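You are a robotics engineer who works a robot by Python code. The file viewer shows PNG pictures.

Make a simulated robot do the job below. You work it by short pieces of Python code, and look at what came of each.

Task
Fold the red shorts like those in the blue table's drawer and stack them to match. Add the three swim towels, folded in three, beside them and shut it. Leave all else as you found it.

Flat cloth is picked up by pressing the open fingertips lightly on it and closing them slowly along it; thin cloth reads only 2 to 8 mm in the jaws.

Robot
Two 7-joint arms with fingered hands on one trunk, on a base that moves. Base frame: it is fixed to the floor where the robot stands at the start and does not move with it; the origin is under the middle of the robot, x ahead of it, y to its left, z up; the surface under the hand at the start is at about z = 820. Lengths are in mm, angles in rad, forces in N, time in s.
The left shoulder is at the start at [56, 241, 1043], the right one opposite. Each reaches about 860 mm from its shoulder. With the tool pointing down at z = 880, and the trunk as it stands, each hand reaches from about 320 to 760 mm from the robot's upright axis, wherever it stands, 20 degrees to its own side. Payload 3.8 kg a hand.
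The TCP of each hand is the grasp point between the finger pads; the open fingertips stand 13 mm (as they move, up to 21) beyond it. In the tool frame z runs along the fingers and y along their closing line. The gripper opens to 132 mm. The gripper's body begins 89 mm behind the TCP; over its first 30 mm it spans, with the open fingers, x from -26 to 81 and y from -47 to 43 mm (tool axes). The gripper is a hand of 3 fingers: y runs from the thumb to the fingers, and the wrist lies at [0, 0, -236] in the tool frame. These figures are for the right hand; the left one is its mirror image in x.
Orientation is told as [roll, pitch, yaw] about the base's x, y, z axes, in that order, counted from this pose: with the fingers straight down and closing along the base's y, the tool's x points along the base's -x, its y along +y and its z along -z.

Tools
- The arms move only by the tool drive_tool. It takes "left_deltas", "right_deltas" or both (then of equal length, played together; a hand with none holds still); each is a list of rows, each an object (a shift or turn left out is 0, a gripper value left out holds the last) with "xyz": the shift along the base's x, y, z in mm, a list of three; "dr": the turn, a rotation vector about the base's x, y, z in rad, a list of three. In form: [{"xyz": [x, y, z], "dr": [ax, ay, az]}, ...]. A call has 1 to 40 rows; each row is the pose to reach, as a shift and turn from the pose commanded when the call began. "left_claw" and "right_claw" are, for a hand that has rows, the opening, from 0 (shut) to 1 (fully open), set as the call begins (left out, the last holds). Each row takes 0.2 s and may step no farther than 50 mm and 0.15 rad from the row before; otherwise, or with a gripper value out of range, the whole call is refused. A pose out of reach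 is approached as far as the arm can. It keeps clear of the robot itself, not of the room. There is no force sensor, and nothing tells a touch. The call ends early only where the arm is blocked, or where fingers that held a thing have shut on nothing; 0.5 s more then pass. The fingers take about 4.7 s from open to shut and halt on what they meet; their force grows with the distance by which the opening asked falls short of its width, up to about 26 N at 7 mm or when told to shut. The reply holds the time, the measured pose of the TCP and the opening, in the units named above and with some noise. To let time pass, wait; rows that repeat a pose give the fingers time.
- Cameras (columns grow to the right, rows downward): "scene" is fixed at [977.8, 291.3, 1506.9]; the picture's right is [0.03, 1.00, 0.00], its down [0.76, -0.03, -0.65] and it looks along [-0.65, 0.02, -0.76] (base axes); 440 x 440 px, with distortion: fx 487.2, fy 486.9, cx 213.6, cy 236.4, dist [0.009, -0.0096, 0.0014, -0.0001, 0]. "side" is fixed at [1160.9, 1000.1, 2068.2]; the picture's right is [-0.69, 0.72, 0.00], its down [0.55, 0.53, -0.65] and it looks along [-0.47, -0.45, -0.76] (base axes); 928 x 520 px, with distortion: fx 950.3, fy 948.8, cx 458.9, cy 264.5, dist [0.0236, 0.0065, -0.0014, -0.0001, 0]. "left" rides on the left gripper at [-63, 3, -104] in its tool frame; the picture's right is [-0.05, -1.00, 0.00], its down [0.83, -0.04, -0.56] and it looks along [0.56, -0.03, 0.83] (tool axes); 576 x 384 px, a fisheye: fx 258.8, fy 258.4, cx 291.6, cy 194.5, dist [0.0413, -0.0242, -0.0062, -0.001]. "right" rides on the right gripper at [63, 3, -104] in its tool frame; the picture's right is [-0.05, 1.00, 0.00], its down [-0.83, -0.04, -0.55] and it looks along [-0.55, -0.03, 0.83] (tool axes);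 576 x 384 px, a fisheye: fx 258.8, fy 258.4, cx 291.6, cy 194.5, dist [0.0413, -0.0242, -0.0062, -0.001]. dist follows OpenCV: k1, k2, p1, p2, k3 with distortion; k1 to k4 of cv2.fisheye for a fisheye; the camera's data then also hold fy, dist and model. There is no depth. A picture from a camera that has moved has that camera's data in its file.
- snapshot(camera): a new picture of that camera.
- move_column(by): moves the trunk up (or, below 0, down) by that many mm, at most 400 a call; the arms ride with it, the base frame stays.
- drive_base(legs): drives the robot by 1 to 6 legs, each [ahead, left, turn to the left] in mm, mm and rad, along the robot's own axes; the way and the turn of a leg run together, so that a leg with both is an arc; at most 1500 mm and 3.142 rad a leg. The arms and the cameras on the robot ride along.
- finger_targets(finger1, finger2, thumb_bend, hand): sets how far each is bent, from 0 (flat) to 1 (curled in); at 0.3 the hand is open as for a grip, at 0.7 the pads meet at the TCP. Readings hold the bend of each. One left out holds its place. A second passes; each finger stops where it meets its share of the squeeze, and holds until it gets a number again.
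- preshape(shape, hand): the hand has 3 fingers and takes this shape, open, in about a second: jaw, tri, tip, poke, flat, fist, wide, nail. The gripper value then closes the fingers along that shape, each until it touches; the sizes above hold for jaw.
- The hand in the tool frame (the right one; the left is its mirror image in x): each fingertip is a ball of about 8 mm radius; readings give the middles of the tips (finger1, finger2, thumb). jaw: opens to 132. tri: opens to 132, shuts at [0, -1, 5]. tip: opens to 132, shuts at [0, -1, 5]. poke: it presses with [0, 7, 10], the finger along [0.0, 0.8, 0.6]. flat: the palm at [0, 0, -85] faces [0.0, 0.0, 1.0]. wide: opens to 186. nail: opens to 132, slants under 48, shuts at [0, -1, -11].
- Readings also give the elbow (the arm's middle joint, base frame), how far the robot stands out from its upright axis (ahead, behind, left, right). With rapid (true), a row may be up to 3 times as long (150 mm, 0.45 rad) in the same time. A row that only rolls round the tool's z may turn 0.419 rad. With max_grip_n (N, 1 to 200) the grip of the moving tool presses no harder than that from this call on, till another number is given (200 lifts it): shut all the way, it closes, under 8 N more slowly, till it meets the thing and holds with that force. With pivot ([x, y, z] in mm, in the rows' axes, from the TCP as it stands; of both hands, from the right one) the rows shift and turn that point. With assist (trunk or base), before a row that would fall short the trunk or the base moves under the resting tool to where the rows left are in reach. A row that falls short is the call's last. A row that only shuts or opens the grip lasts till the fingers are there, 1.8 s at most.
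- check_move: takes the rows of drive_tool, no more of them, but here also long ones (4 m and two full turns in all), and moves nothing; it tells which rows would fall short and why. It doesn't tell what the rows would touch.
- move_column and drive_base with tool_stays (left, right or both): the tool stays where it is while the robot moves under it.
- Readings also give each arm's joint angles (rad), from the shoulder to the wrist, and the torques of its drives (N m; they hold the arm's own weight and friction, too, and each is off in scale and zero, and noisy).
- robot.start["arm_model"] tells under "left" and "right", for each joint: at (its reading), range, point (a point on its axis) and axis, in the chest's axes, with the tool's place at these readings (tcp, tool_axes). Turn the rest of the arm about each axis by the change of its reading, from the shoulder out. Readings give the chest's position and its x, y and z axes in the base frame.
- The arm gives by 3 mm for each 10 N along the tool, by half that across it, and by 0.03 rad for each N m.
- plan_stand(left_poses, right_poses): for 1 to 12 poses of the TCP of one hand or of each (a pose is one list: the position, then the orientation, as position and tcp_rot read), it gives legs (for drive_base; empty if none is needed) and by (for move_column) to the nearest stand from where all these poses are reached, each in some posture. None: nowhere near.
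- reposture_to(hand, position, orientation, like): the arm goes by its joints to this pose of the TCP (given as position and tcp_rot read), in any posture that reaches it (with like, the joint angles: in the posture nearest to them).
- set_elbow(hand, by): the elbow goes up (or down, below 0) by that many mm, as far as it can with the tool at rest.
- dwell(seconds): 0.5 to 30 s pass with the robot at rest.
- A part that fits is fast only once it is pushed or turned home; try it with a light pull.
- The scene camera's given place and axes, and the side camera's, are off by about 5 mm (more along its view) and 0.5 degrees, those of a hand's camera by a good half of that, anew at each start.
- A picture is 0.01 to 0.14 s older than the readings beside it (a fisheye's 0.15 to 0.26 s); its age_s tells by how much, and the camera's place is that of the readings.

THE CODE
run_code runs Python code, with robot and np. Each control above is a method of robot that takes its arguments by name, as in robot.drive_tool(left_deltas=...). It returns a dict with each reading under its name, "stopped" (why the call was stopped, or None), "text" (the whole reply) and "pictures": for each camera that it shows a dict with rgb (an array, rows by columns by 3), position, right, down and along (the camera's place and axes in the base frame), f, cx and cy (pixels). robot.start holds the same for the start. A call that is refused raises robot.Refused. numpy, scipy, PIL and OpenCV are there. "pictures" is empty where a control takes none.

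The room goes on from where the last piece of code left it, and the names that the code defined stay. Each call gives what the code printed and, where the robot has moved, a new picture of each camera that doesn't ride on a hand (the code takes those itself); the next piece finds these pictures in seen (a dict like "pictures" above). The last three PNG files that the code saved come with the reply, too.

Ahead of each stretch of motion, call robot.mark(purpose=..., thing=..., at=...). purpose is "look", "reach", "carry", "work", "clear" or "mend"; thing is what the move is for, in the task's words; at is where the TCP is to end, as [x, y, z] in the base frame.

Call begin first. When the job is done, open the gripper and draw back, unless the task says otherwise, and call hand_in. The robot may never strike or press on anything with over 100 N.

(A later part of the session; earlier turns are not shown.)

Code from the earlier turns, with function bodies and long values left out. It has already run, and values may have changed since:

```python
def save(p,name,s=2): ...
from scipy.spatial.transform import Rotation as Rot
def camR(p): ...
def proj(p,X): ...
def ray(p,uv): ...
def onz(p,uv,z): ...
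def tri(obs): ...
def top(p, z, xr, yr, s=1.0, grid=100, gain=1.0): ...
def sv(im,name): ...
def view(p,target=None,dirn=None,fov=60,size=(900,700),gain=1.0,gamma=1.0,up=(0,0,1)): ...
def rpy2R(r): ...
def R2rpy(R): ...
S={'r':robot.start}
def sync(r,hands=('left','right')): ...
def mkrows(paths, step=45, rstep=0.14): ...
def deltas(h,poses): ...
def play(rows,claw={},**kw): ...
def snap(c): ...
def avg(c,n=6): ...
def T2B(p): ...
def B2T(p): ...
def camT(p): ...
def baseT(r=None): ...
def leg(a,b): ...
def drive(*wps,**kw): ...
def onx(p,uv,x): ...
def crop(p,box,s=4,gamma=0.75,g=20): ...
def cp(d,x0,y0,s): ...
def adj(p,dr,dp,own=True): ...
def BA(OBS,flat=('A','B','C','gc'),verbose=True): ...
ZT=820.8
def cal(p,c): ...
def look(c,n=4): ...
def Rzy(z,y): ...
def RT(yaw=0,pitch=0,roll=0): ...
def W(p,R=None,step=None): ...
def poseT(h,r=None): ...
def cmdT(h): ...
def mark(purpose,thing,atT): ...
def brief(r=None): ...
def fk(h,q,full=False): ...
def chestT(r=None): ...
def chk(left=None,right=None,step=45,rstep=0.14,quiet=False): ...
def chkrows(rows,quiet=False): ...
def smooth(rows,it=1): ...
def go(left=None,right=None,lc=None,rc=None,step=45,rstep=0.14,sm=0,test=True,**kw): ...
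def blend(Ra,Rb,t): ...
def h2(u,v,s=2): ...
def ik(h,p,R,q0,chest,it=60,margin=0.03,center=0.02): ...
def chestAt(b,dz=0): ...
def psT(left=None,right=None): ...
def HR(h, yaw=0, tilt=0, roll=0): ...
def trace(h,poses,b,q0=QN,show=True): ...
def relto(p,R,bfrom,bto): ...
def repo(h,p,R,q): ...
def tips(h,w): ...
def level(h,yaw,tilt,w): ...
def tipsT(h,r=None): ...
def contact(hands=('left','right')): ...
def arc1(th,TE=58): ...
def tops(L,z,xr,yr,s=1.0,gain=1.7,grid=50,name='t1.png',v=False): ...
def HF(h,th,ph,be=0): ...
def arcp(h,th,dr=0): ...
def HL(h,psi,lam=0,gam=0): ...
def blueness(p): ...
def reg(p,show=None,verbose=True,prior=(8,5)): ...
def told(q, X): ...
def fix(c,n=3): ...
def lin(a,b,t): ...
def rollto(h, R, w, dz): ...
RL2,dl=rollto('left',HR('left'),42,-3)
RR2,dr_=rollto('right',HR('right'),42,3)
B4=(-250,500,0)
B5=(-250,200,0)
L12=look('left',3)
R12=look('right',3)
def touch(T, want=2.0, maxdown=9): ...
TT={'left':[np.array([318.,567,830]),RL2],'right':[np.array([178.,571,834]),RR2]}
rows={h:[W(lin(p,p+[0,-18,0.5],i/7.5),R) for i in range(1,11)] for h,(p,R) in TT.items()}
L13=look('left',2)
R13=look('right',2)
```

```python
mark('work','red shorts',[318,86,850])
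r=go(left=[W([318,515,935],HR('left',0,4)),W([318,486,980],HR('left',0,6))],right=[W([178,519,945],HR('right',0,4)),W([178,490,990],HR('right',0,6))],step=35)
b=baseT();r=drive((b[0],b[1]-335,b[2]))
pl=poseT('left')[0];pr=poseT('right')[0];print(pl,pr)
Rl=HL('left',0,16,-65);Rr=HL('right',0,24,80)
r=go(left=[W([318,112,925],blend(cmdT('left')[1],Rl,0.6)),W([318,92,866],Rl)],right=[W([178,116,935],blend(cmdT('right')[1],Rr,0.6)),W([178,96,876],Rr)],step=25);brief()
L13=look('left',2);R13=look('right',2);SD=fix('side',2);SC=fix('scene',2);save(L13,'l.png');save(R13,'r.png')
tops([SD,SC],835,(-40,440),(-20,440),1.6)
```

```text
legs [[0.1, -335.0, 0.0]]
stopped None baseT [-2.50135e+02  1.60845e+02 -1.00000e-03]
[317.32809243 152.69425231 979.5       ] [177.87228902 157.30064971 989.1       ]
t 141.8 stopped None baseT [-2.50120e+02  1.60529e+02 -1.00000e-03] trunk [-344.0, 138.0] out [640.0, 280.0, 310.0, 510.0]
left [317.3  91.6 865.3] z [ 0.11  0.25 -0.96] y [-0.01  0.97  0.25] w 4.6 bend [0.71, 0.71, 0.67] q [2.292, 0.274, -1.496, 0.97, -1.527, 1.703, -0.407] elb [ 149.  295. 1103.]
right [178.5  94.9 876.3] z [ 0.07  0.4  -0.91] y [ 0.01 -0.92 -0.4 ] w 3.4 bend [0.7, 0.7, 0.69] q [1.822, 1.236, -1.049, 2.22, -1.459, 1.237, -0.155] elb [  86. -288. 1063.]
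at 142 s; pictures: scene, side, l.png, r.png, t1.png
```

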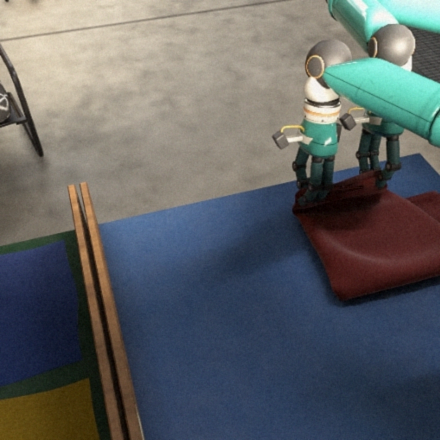

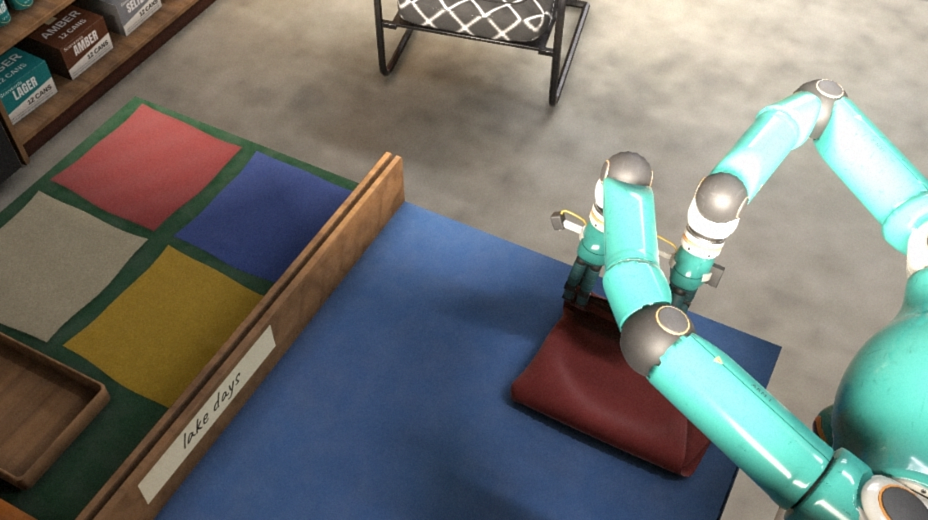

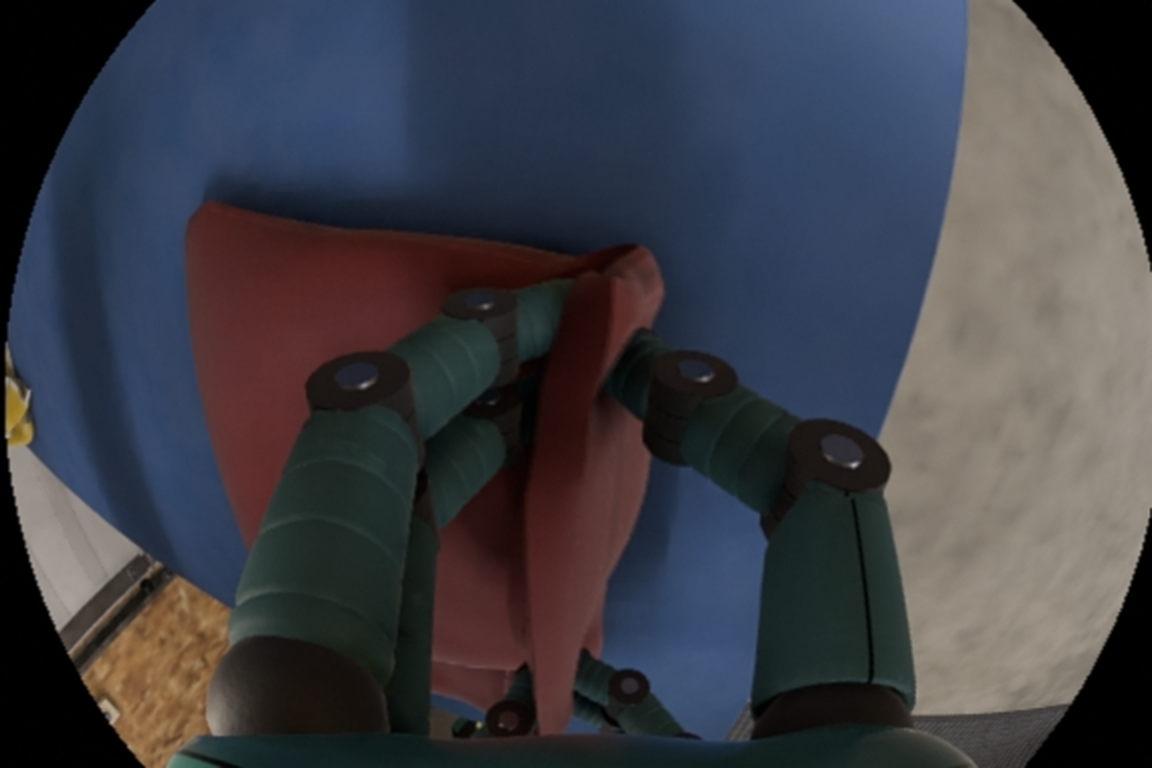

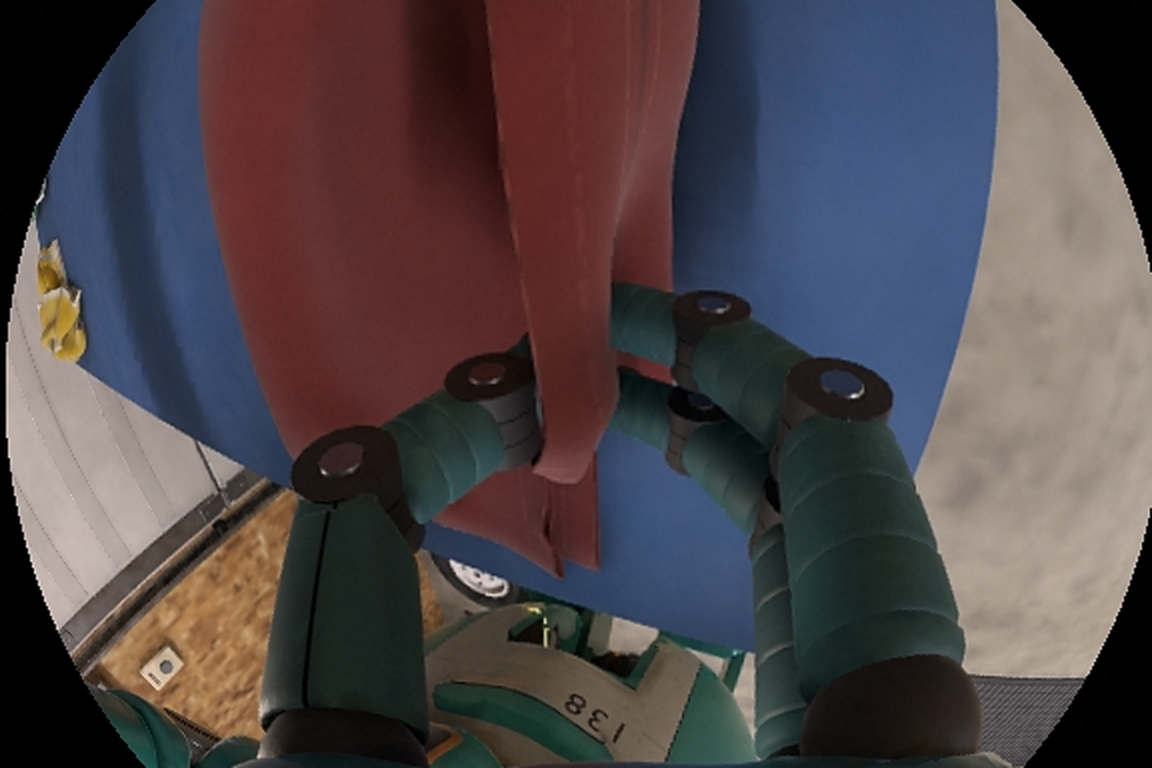

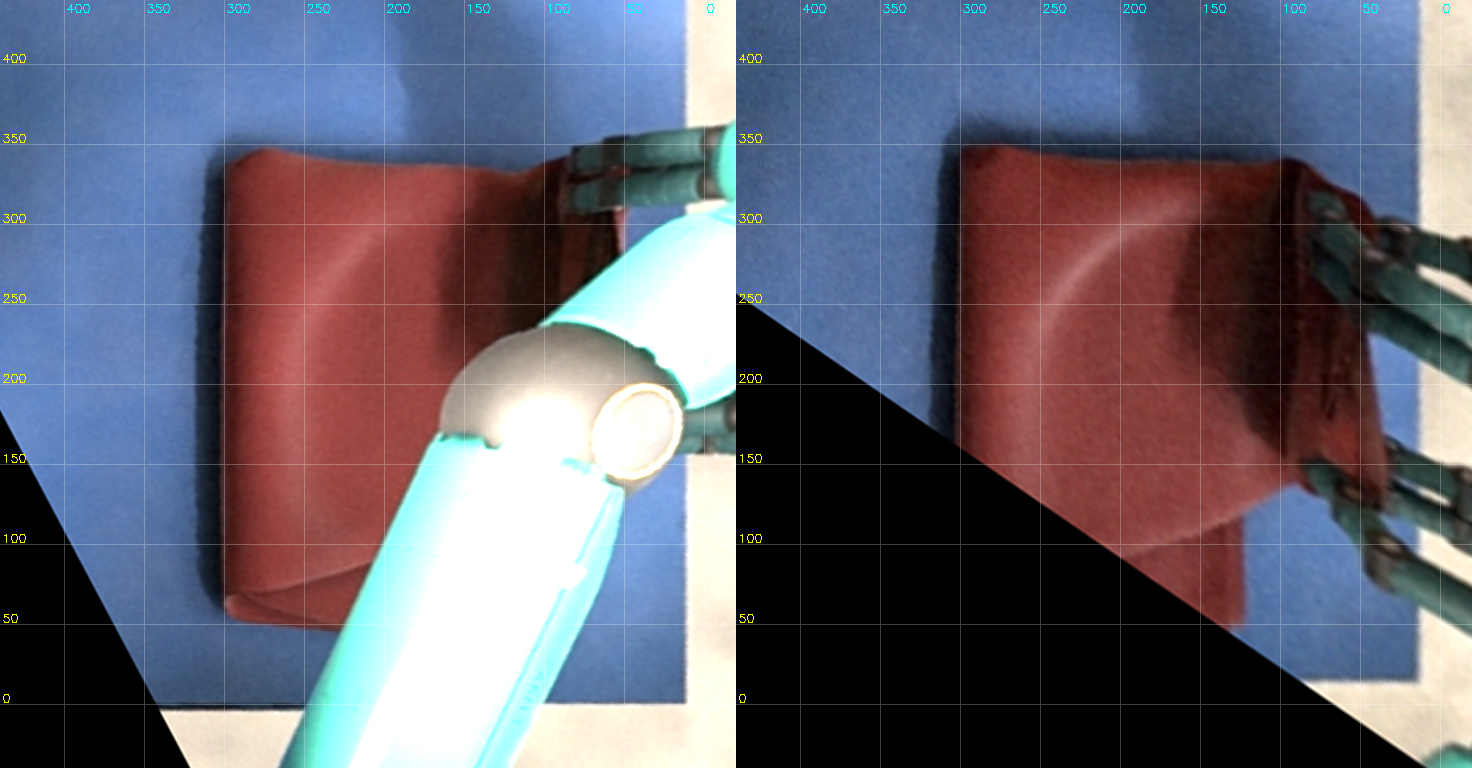

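```python
mark('work','red shorts',[318,72,838])
r=go(left=[W([318,71,838],Rl,14)],right=[W([178,76,848],Rr,14)])
mark('clear','red shorts',[318,20,930])
play({'left':[W([318,71-2*i,839],Rl) for i in range(4)],'right':[W([178,76-2*i,849],Rr) for i in range(4)]},{'left':0.2,'right':0.2})
r=go(left=[W([318,12,839],Rl,14),W([318,10,900],HL('left',0,10,-50),25),W([320,200,960],HR('left',0,10))],right=[W([178,16,848],Rr,14),W([170,10,910],HL('right',0,15,70),25),W([110,150,970],HR('right',0,10))],sm=1);brief()
L13=look('left',2);R13=look('right',2);SD=fix('side',2);SC=fix('scene',2);save(L13,'l.png');save(R13,'r.png')
tops([SD,SC],830,(-40,440),(-20,440),1.6)
```

```text
12 rows: left hand would fall short: row 4 (row 4: the arm is stretched; short by 5.0 mm and 0.0 rad; another posture of the arm reaches the last pose)
Traceback (most recent call last):
  File "code62", line 6, in <module>
    r=go(left=[W([318,12,839],Rl,14),W([318,10,900],HL('left',0,10,-50),25),W([320,200,960],HR('left',0,10))],right=[W([178,16,848],Rr,14),W([170,10,910],HL('right',0,15,70),25),W([110,150,970],HR('right',0,10))],sm=1);brief()
  File "code17", line 15, in go
    chkrows(rows);raise RuntimeError('not in reach')
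                  ^^^^^^^^^^^^^^^^^^^^^^^^^^^^^^^^^^
RuntimeError: not in reach
at 145 s; pictures: scene, side
```

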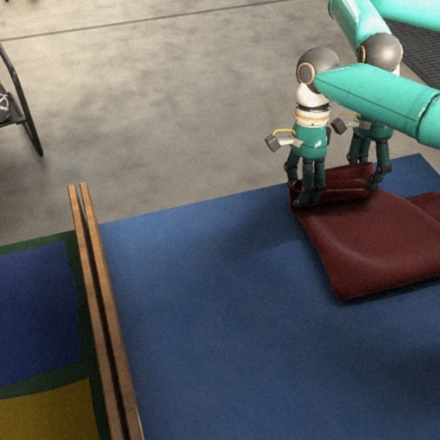

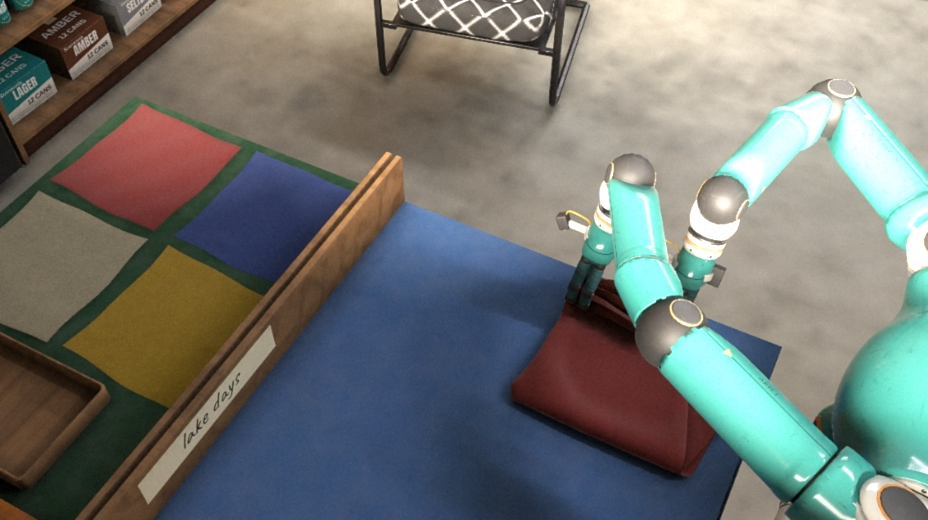

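```python
r=go(left=[W([318,12,841],HR('left',0,5),14),W([318,10,900],HR('left',0,10),25),W([320,250,960],HR('left',0,10))],right=[W([178,16,848],HL('right',0,12,80),14),W([170,10,910],HL('right',0,10,70),25),W([120,200,970],HR('right',0,10))],sm=1);brief()
L13=look('left',2);R13=look('right',2);SD=fix('side',2);SC=fix('scene',2);save(L13,'l.png');save(R13,'r.png')
tops([SD,SC],830,(-40,440),(-20,440),1.6)
```

```text
t 148.5 stopped None baseT [-2.50216e+02  1.60556e+02 -2.00000e-03] trunk [-344.0, 138.0] out [630.0, 280.0, 410.0, 310.0]
left [319.8 249.2 959.5] z [ 0.17 -0.   -0.98] y [0. 1. 0.] w 25.3 bend [0.62, 0.62, 0.62] q [2.271, 0.956, -1.33, 1.583, -1.44, 1.62, -0.429] elb [ 133.  507. 1148.]
right [119.7 200.  970.2] z [ 0.17 -0.   -0.98] y [-0. -1.  0.] w 26.3 bend [0.62, 0.62, 0.62] q [2.372, 0.663, -1.162, 1.986, -1.332, 1.709, 0.304] elb [ 146.  -88. 1168.]
at 148 s; pictures: scene, side, l.png, r.png, t1.png
```

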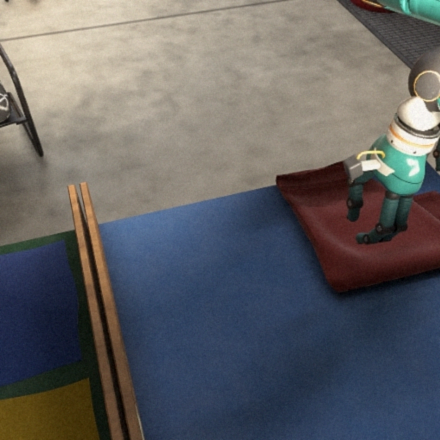

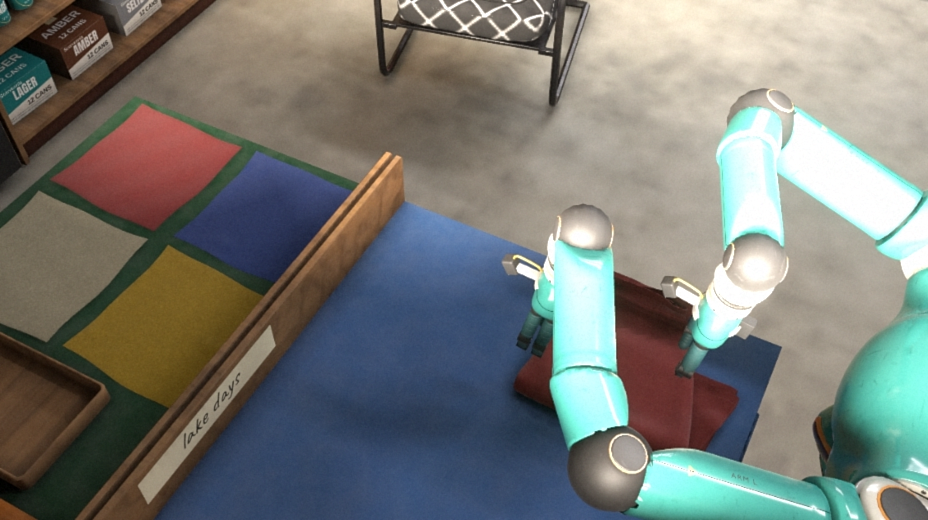

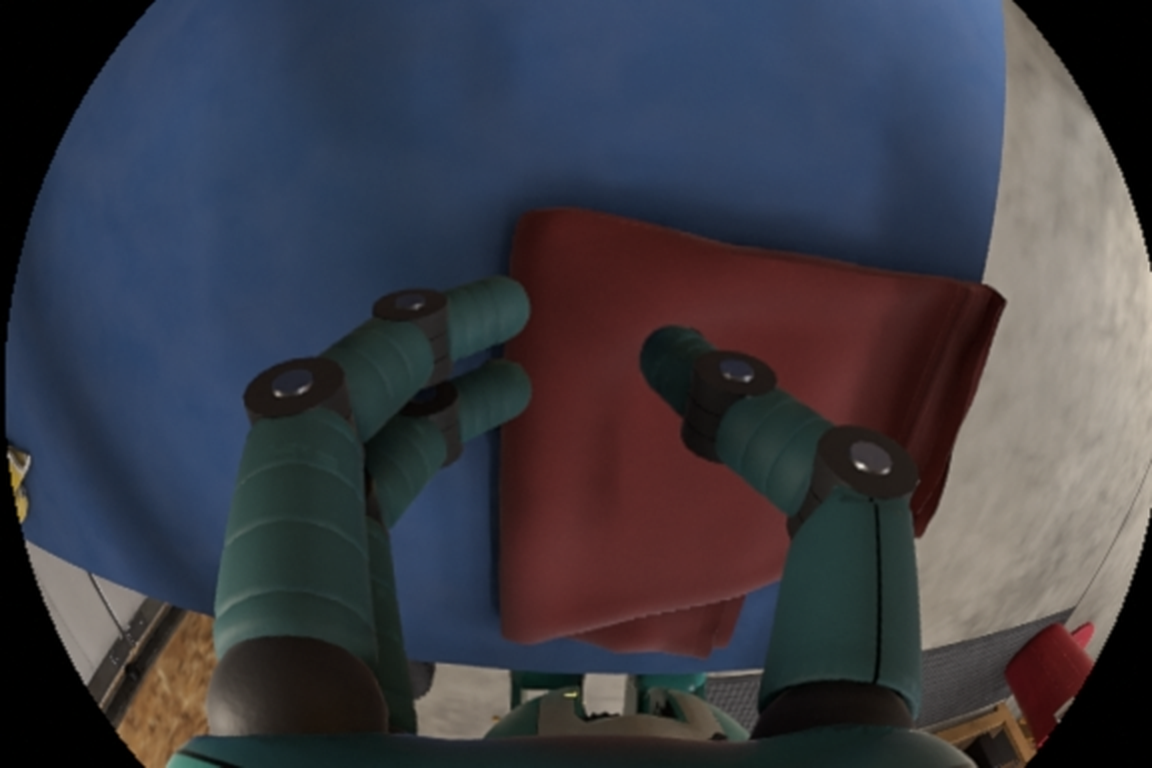

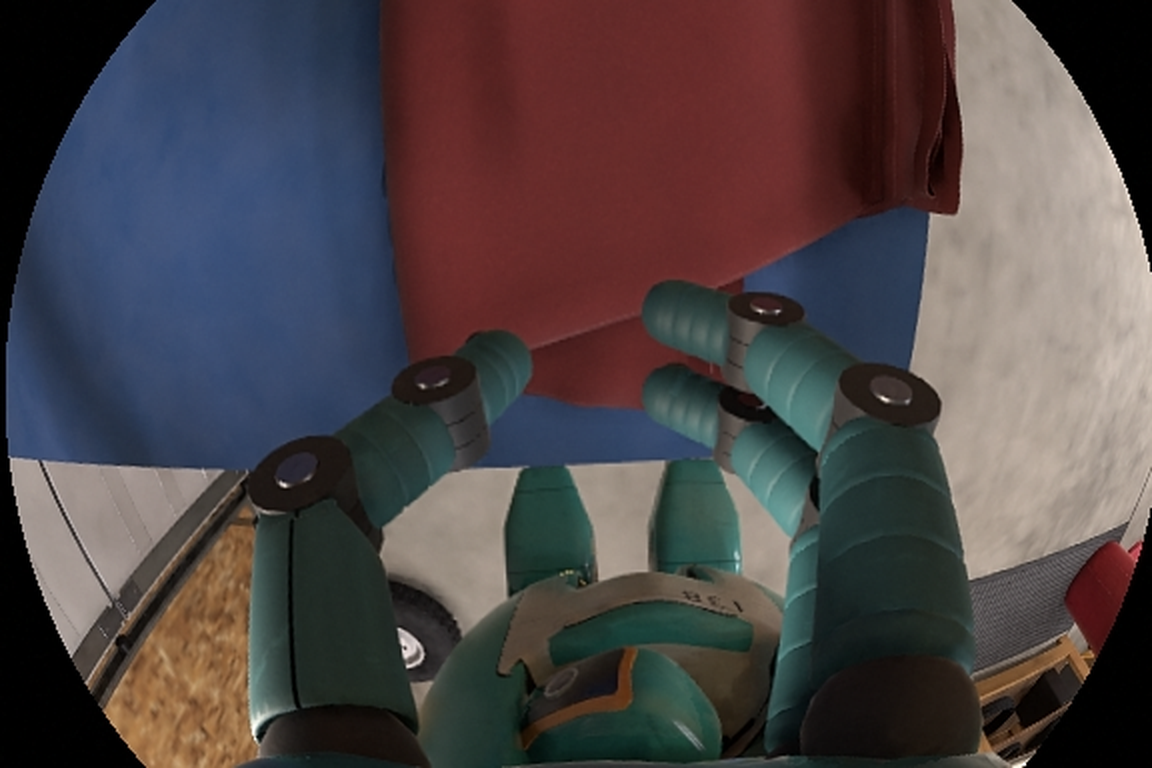

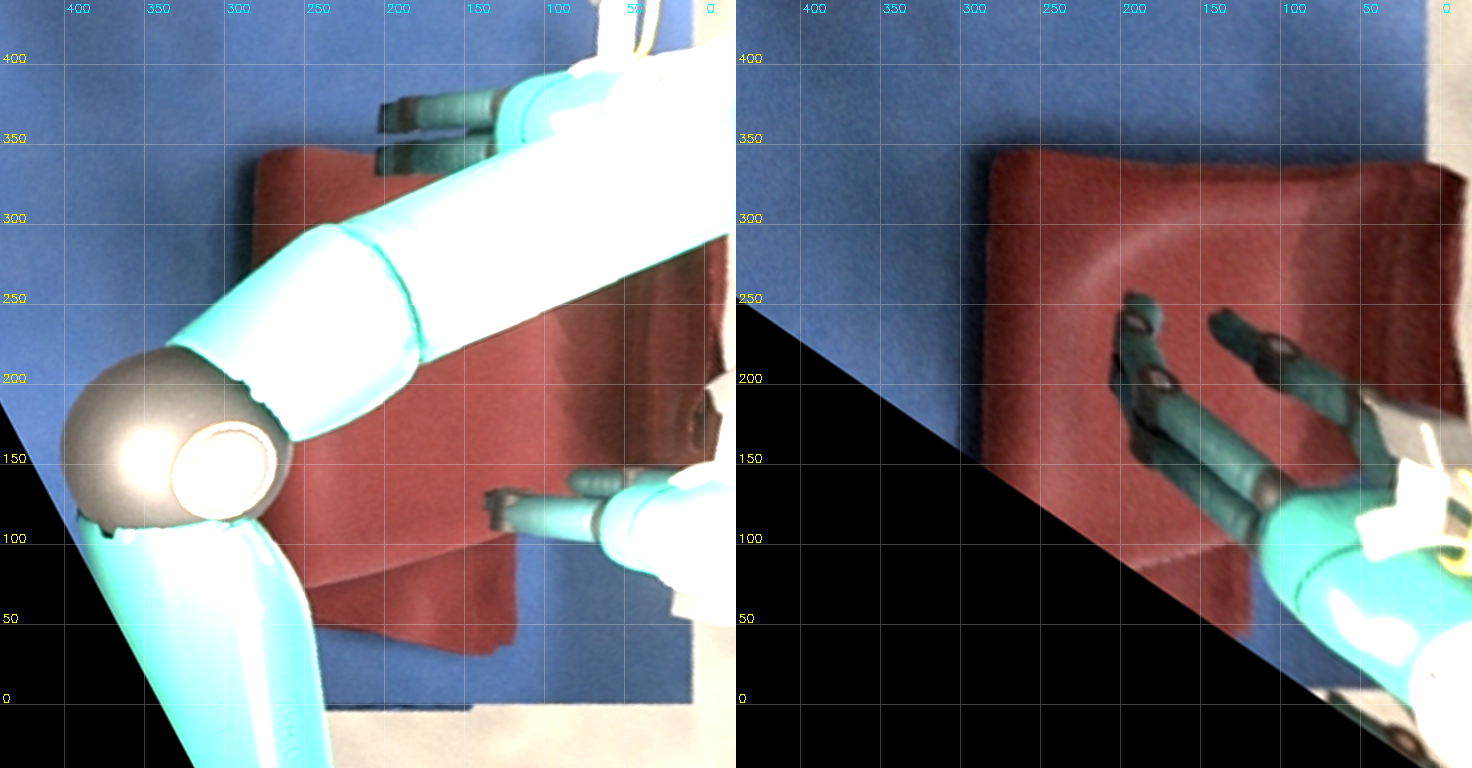

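```python
SC=fix('scene',6);SD=fix('side',6);R13=reg(look('right',6));L13=reg(look('left',6))
sv(np.hstack([crop(SC,(260,150,400,300),5,gamma=0.55),crop(SD,(590,250,740,400),5,gamma=0.55)]),'v1.png')
sv(np.hstack([crop(R13,(390,0,510,130),6,gamma=0.55),crop(L13,(420,125,530,281),5,gamma=0.55)]),'v2.png')
tops([L13,R13],830,(-40,400),(-60,360),1.8)
```

```text
reg n 46 rms 0.02 rot [ 6.7 -3.9  2.6] shift [-0.5 -1.8  1.6]
reg n 52 rms 0.24 rot [ -2.5  -3.6 -10.1] shift [ 0.6 -1.4  0.4]
at 148 s; pictures: v1.png, v2.png, t1.png
```

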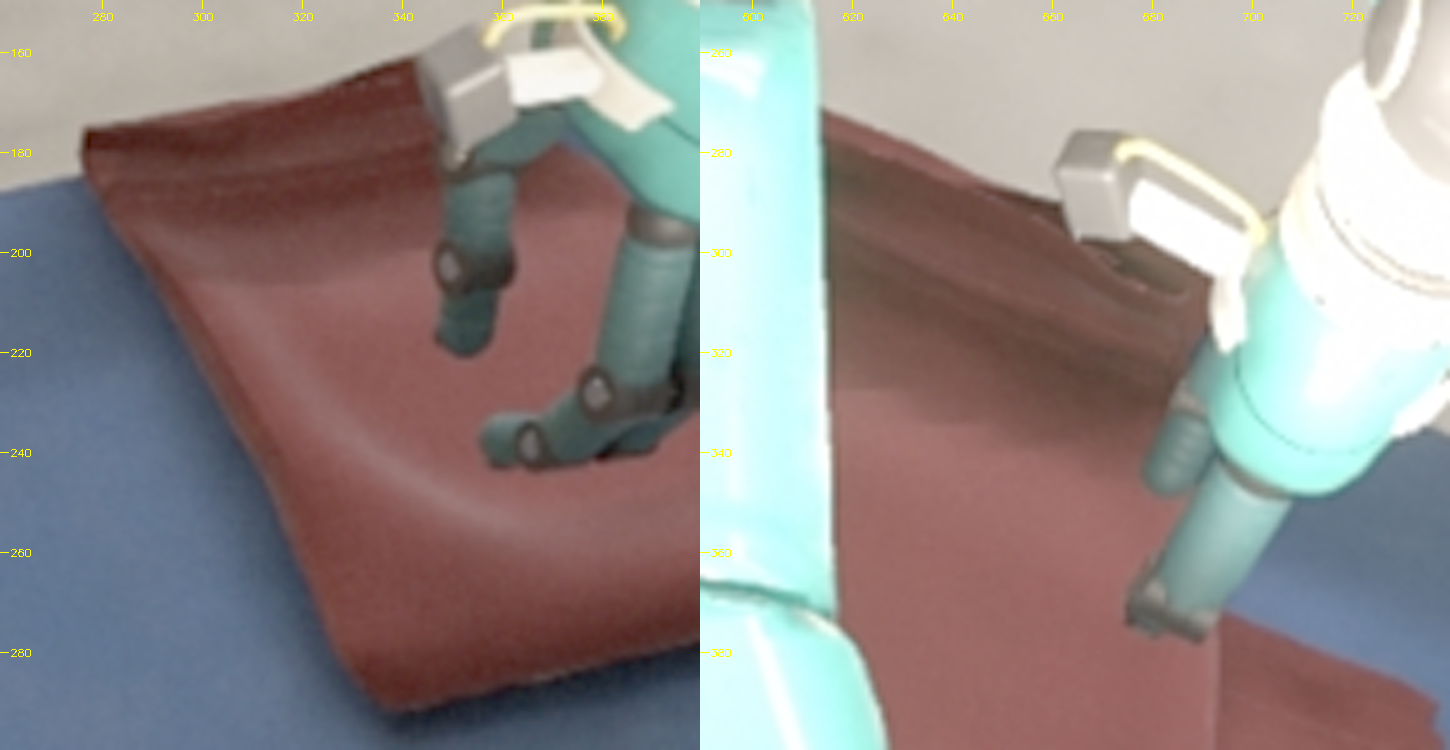

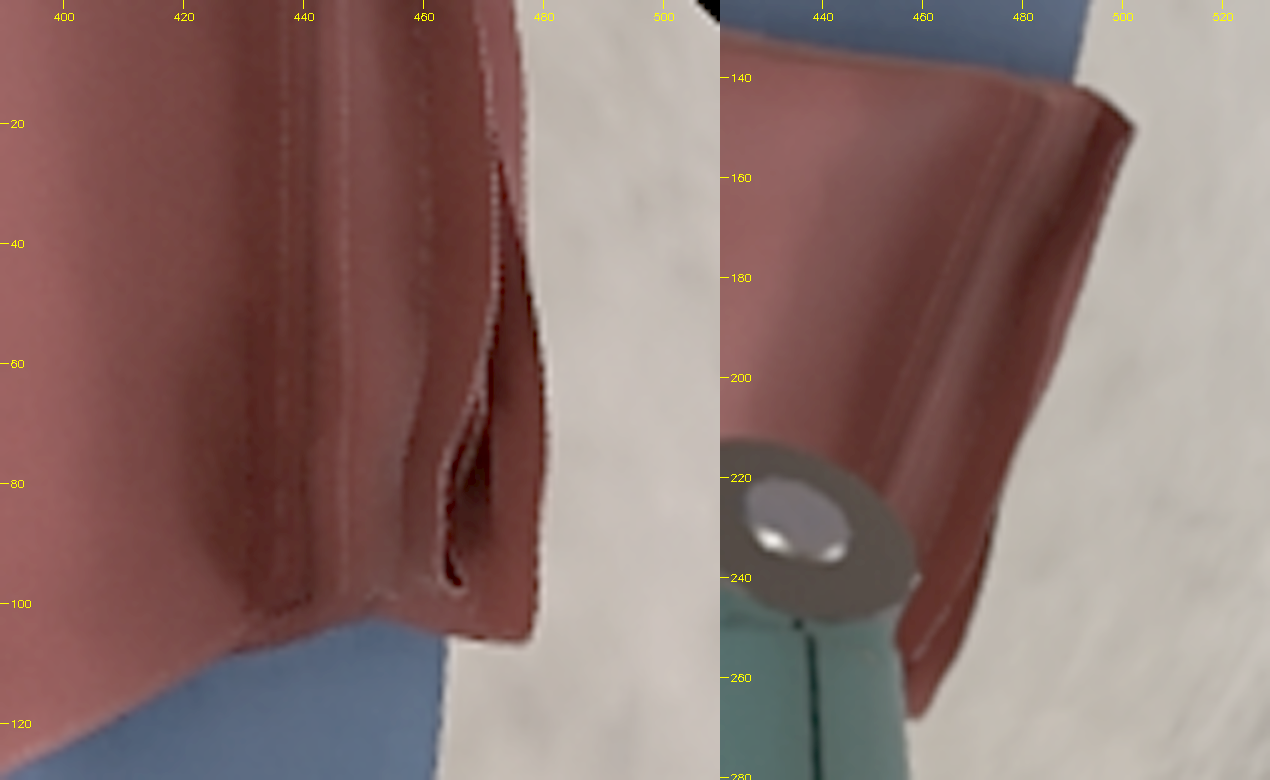

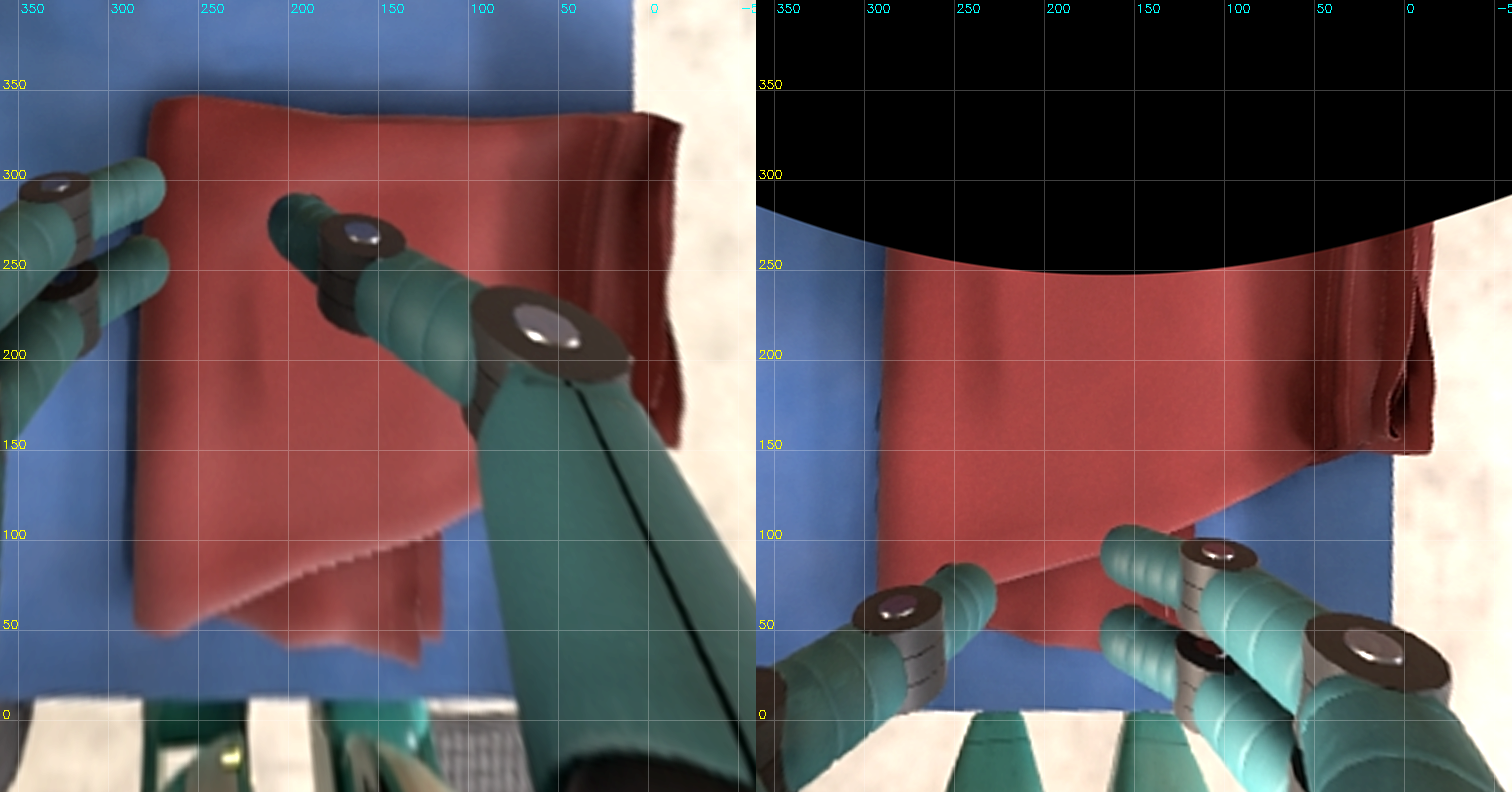

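```python
print('far corner top',tri([(L13,(502.5,150)),(SC,(276.5,175.5))]))
print('far corner knee',tri([(L13,(492.5,142)),(SC,(275.5,182))]))
print('near lower corner',tri([(R13,(478,106.5)),(L13,(459,268))]))
print('near upper corner',tri([(R13,(465.5,97.5)),(L13,(458,256))]),tri([(R13,(465.5,97.5)),(SD,(686,309))]))
print('fold far corner',tri([(L13,(262,106)),(SC,(337,291))]))
print('hem',onz(SD,[(738,388),(737,399)],826))
```

```text
far corner top (array([332.17533714,  -8.040707  , 838.21777494]), [0.6972303441462456, 0.697230344146041])
far corner knee (array([337.69494757,   2.6761719 , 829.56812191]), [0.6813635991646007, 0.6813635991645071])
near lower corner (array([148.26487331, -18.47633159, 825.78705523]), [0.2766691201477224, 0.27666912014778533])
near upper corner (array([157.64857286, -18.05592095, 807.04550347]), [4.824790475080381, 4.824790475080411]) (array([157.48467925,  14.95501831, 841.8561576 ]), [0.8668859341580656, 0.8668859341579658])
fold far corner (array([341.12630392, 274.21966039, 825.39281676]), [2.6699725534368306, 2.669972553436798])
hem [[ 37.71238557 112.66417368 826.        ]
 [ 33.11354185 132.7148231  826.        ]]
at 148 s; pictures: none, as the robot has not moved
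```

```python
def tipPose(h,R,w,which,ptip):
    # TCP that puts the thumb tip (or the middle of the finger tips) at ptip
    t=tips(h,w);o=t[2] if which=='thumb' else t[:2].mean(0)
    return np.array(ptip,float)-R@o
def LY(h,lam,fw=0): return Rot.from_euler('x',lam,degrees=True).as_matrix()@HR(h,0,fw)
B5=(-240,55,0)
OUT={'left':'thumb','right':'f'}
for h,x in (('left',318),('right',176)):
    R=LY(h,23,3);trace(h,[(tipPose(h,R,62,OUT[h],[x,-36,870]),R),(tipPose(h,R,62,OUT[h],[x,-36,819]),R)],B5,q0=S['r'][h+'_joint angles'])
mark('mend','red shorts',[318,0,885])
r=drive(B5)
PRE={h:(tipPose(h,LY(h,23,3),62,OUT[h],[x,-38,868]),LY(h,23,3)) for h,x in (('left',318),('right',176))}
r=go(**{h:[W(*PRE[h])] for h in PRE},lc=0.47,rc=0.47,step=25);brief()
L14=look('left',3);R14=look('right',3);save(L14,'l.png');save(R14,'r.png')
L14r=reg(L14);R14r=reg(R14)
print(told(L14r,[[318,0,ZT]]),told(R14r,[[176,0,ZT]]))
tops([L14,R14],826,(100,400),(-80,140),2.5,grid=20)
```

```text
left [318.  -1. 889.] [ 2.39  0.2  -1.6   0.84 -1.41  1.83 -0.5 ] 0.0 0.0
   left [318.  -1. 838.] [ 2.33  0.18 -1.68  0.86 -1.39  1.73 -0.46] 0.0 0.0
   right [176.  -3. 889.] [ 1.88  1.22 -1.03  2.25 -1.41  1.27 -0.09] 0.0 0.0
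   right [176.  -3. 838.] [ 1.79  1.21 -1.11  2.27 -1.54  1.2  -0.08] 0.0 0.0
legs [[10.3, -105.5, 0.0022]]
stopped stopped in leg 1: the robot was blocked (the scanner: something stands in the base's way); the commanded pose is now the measured one baseT [-2.50197e+02  1.36971e+02 -2.00000e-03]
10 rows: left hand would fall short: row 9, 10 (row 9: the arm is stretched; short by 9.0 mm and 0.017 rad; no clear posture reaches the last pose from here; it does with the base 0.0 mm ahead and -200.0 to the left; it does with the tool turned by [-0.14, 0.506, -0.017] rad about the base axes)
Traceback (most recent call last):
  File "code66", line 14, in <module>
    r=go(**{h:[W(*PRE[h])] for h in PRE},lc=0.47,rc=0.47,step=25);brief()
  File "code17", line 15, in go
    chkrows(rows);raise RuntimeError('not in reach')
                  ^^^^^^^^^^^^^^^^^^^^^^^^^^^^^^^^^^
RuntimeError: not in reach
at 151 s; pictures: scene, side
```

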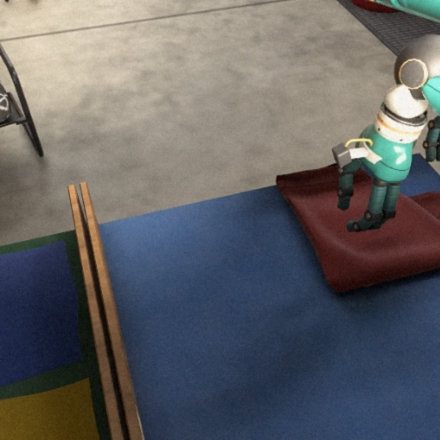

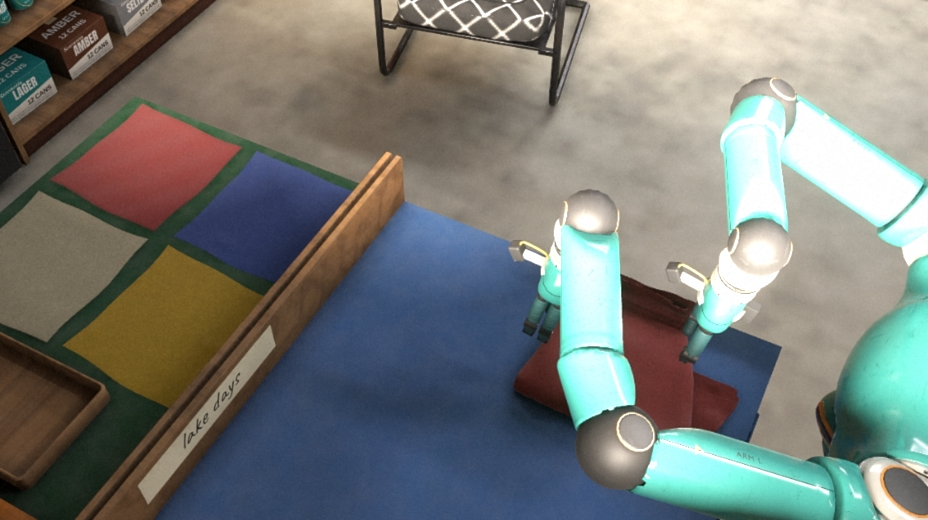

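```python
FW={'left':14,'right':0};XG={'left':316,'right':176}
PRE={h:(tipPose(h,LY(h,22,FW[h]),62,OUT[h],[XG[h],-38,868]),LY(h,22,FW[h])) for h in XG}
LOW={h:(tipPose(h,LY(h,22,FW[h]),62,OUT[h],[XG[h],-40,812]),LY(h,22,FW[h])) for h in XG}
if chk(**{h:[W(*PRE[h]),W(*LOW[h])] for h in PRE},step=25):
    r=go(**{h:[W(*PRE[h])] for h in PRE},lc=0.47,rc=0.47,step=25);brief()
    L14=look('left',3);R14=look('right',3);save(L14,'l.png');save(R14,'r.png')
    L14r=reg(L14);R14r=reg(R14)
    print(told(L14r,[[318,0,ZT]]),told(R14r,[[176,0,ZT]]))
    tops([L14,R14],826,(100,400),(-80,140),2.5,grid=20)
```

```text
13 rows: every row is in reach
t 154.0 stopped None baseT [-2.50170e+02  1.37067e+02 -2.00000e-03] trunk [-344.0, 138.0] out [620.0, 280.0, 320.0, 560.0]
left [314.9  -2.  886. ] z [ 0.24  0.37 -0.9 ] y [-0.    0.93  0.38] w 61.5 bend [0.51, 0.51, 0.51] q [2.389, -0.12, -1.545, 0.445, -1.618, 1.765, -0.6] elb [  88.  156. 1091.]
right [176.5  -4.2 886.9] z [ 0.    0.37 -0.93] y [-0.   -0.93 -0.37] w 61.2 bend [0.51, 0.51, 0.51] q [1.752, 1.443, -0.979, 2.196, -1.257, 1.293, -0.391] elb [  39. -357. 1078.]
reg n 87 rms 0.12 rot [-22.   32.4  24. ] shift [16.4 -9.7 28.5]
reg n 106 rms 0.2 rot [-1.8 33.8 10. ] shift [13.9 -7.7 28.3]
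[[293.74068703   3.92497913 792.82406628]] [[155.30331299   6.5957455  795.09381227]]
at 154 s; pictures: scene, side, l.png, r.png, t1.png
```

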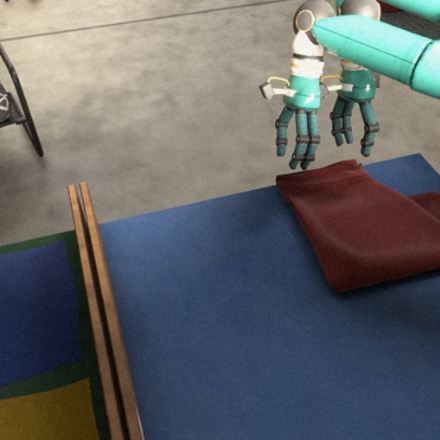

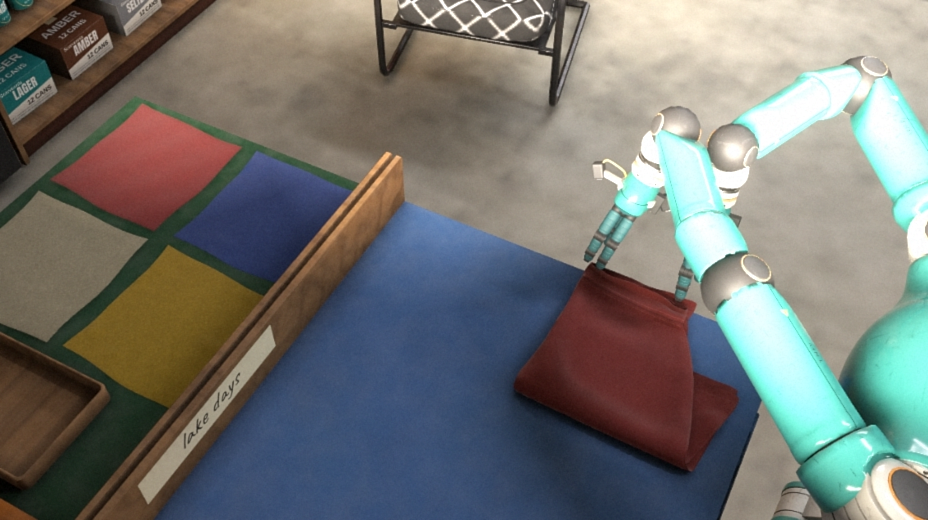

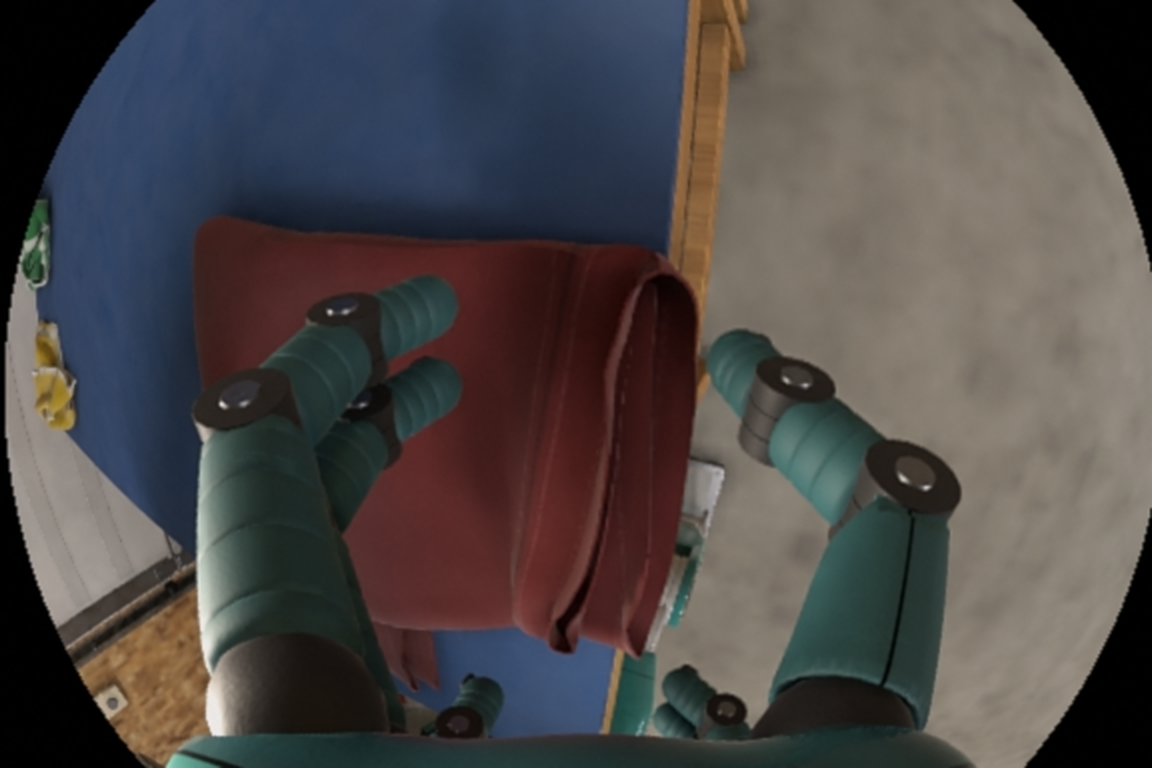

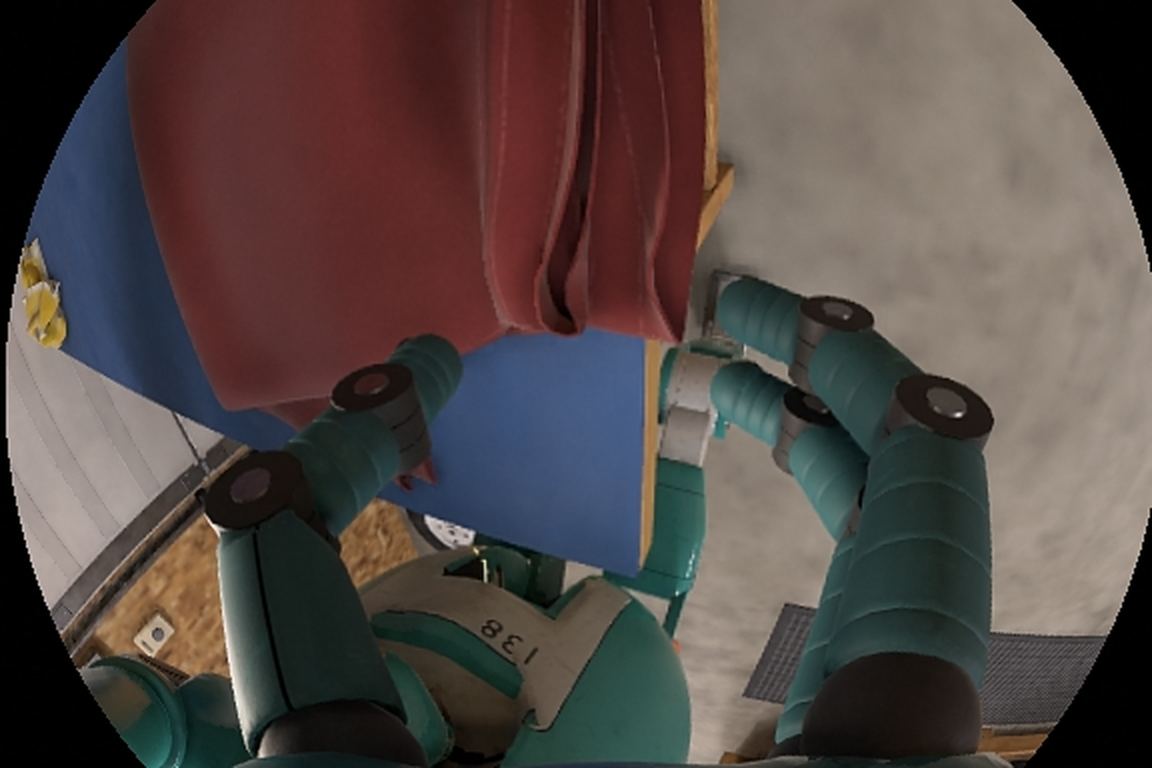

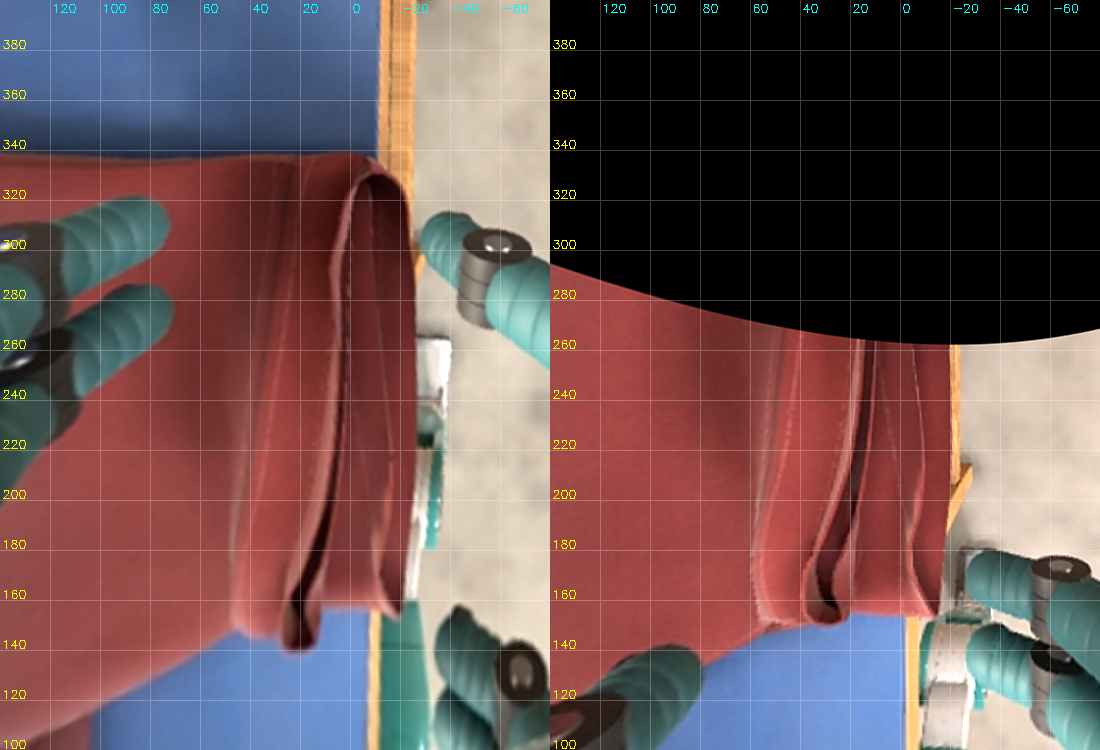

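```python
OFF={'left':np.array([0,-8,-6.]),'right':np.array([0,-1,4.])};XG={'left':314,'right':178}
def sc(h,t):
    w=max(0,61.5-28*t);yo=np.interp(t,[0,.6,.9,1.2,2.2],[-36,-16,-7,0,27]);zo=np.interp(t,[0,.6,.9,1.2,2.2],[816,820,826.5,830.5,830.5])
    lam=np.interp(t,[0,.6,1.2,2.2],[22,19,6,8]);R=LY(h,lam,FW[h])
    return W(tipPose(h,R,w,OUT[h],np.array([XG[h],yo,zo])+OFF[h]),R)
mark('mend','red shorts',[314,30,835])
r=go(**{h:[sc(h,0)] for h in XG},step=18)
r=play({h:[sc(h,0.2*i) for i in range(1,14)] for h in XG},{'left':0,'right':0});contact();brief()
L14=look('left',2);R14=look('right',2);save(L14,'l.png');save(R14,'r.png')
```

```text
4 rows: left hand would fall short: row 1, 2, 3, 4 (row 1: the arm would meet the other arm; short by 9.0 mm and 0.0 rad; the last pose is in reach with the trunk moved by -100.0 mm)
Traceback (most recent call last):
  File "code68", line 8, in <module>
    r=go(**{h:[sc(h,0)] for h in XG},step=18)
  File "code17", line 15, in go
    chkrows(rows);raise RuntimeError('not in reach')
                  ^^^^^^^^^^^^^^^^^^^^^^^^^^^^^^^^^^
RuntimeError: not in reach
at 154 s; pictures: scene, side
```

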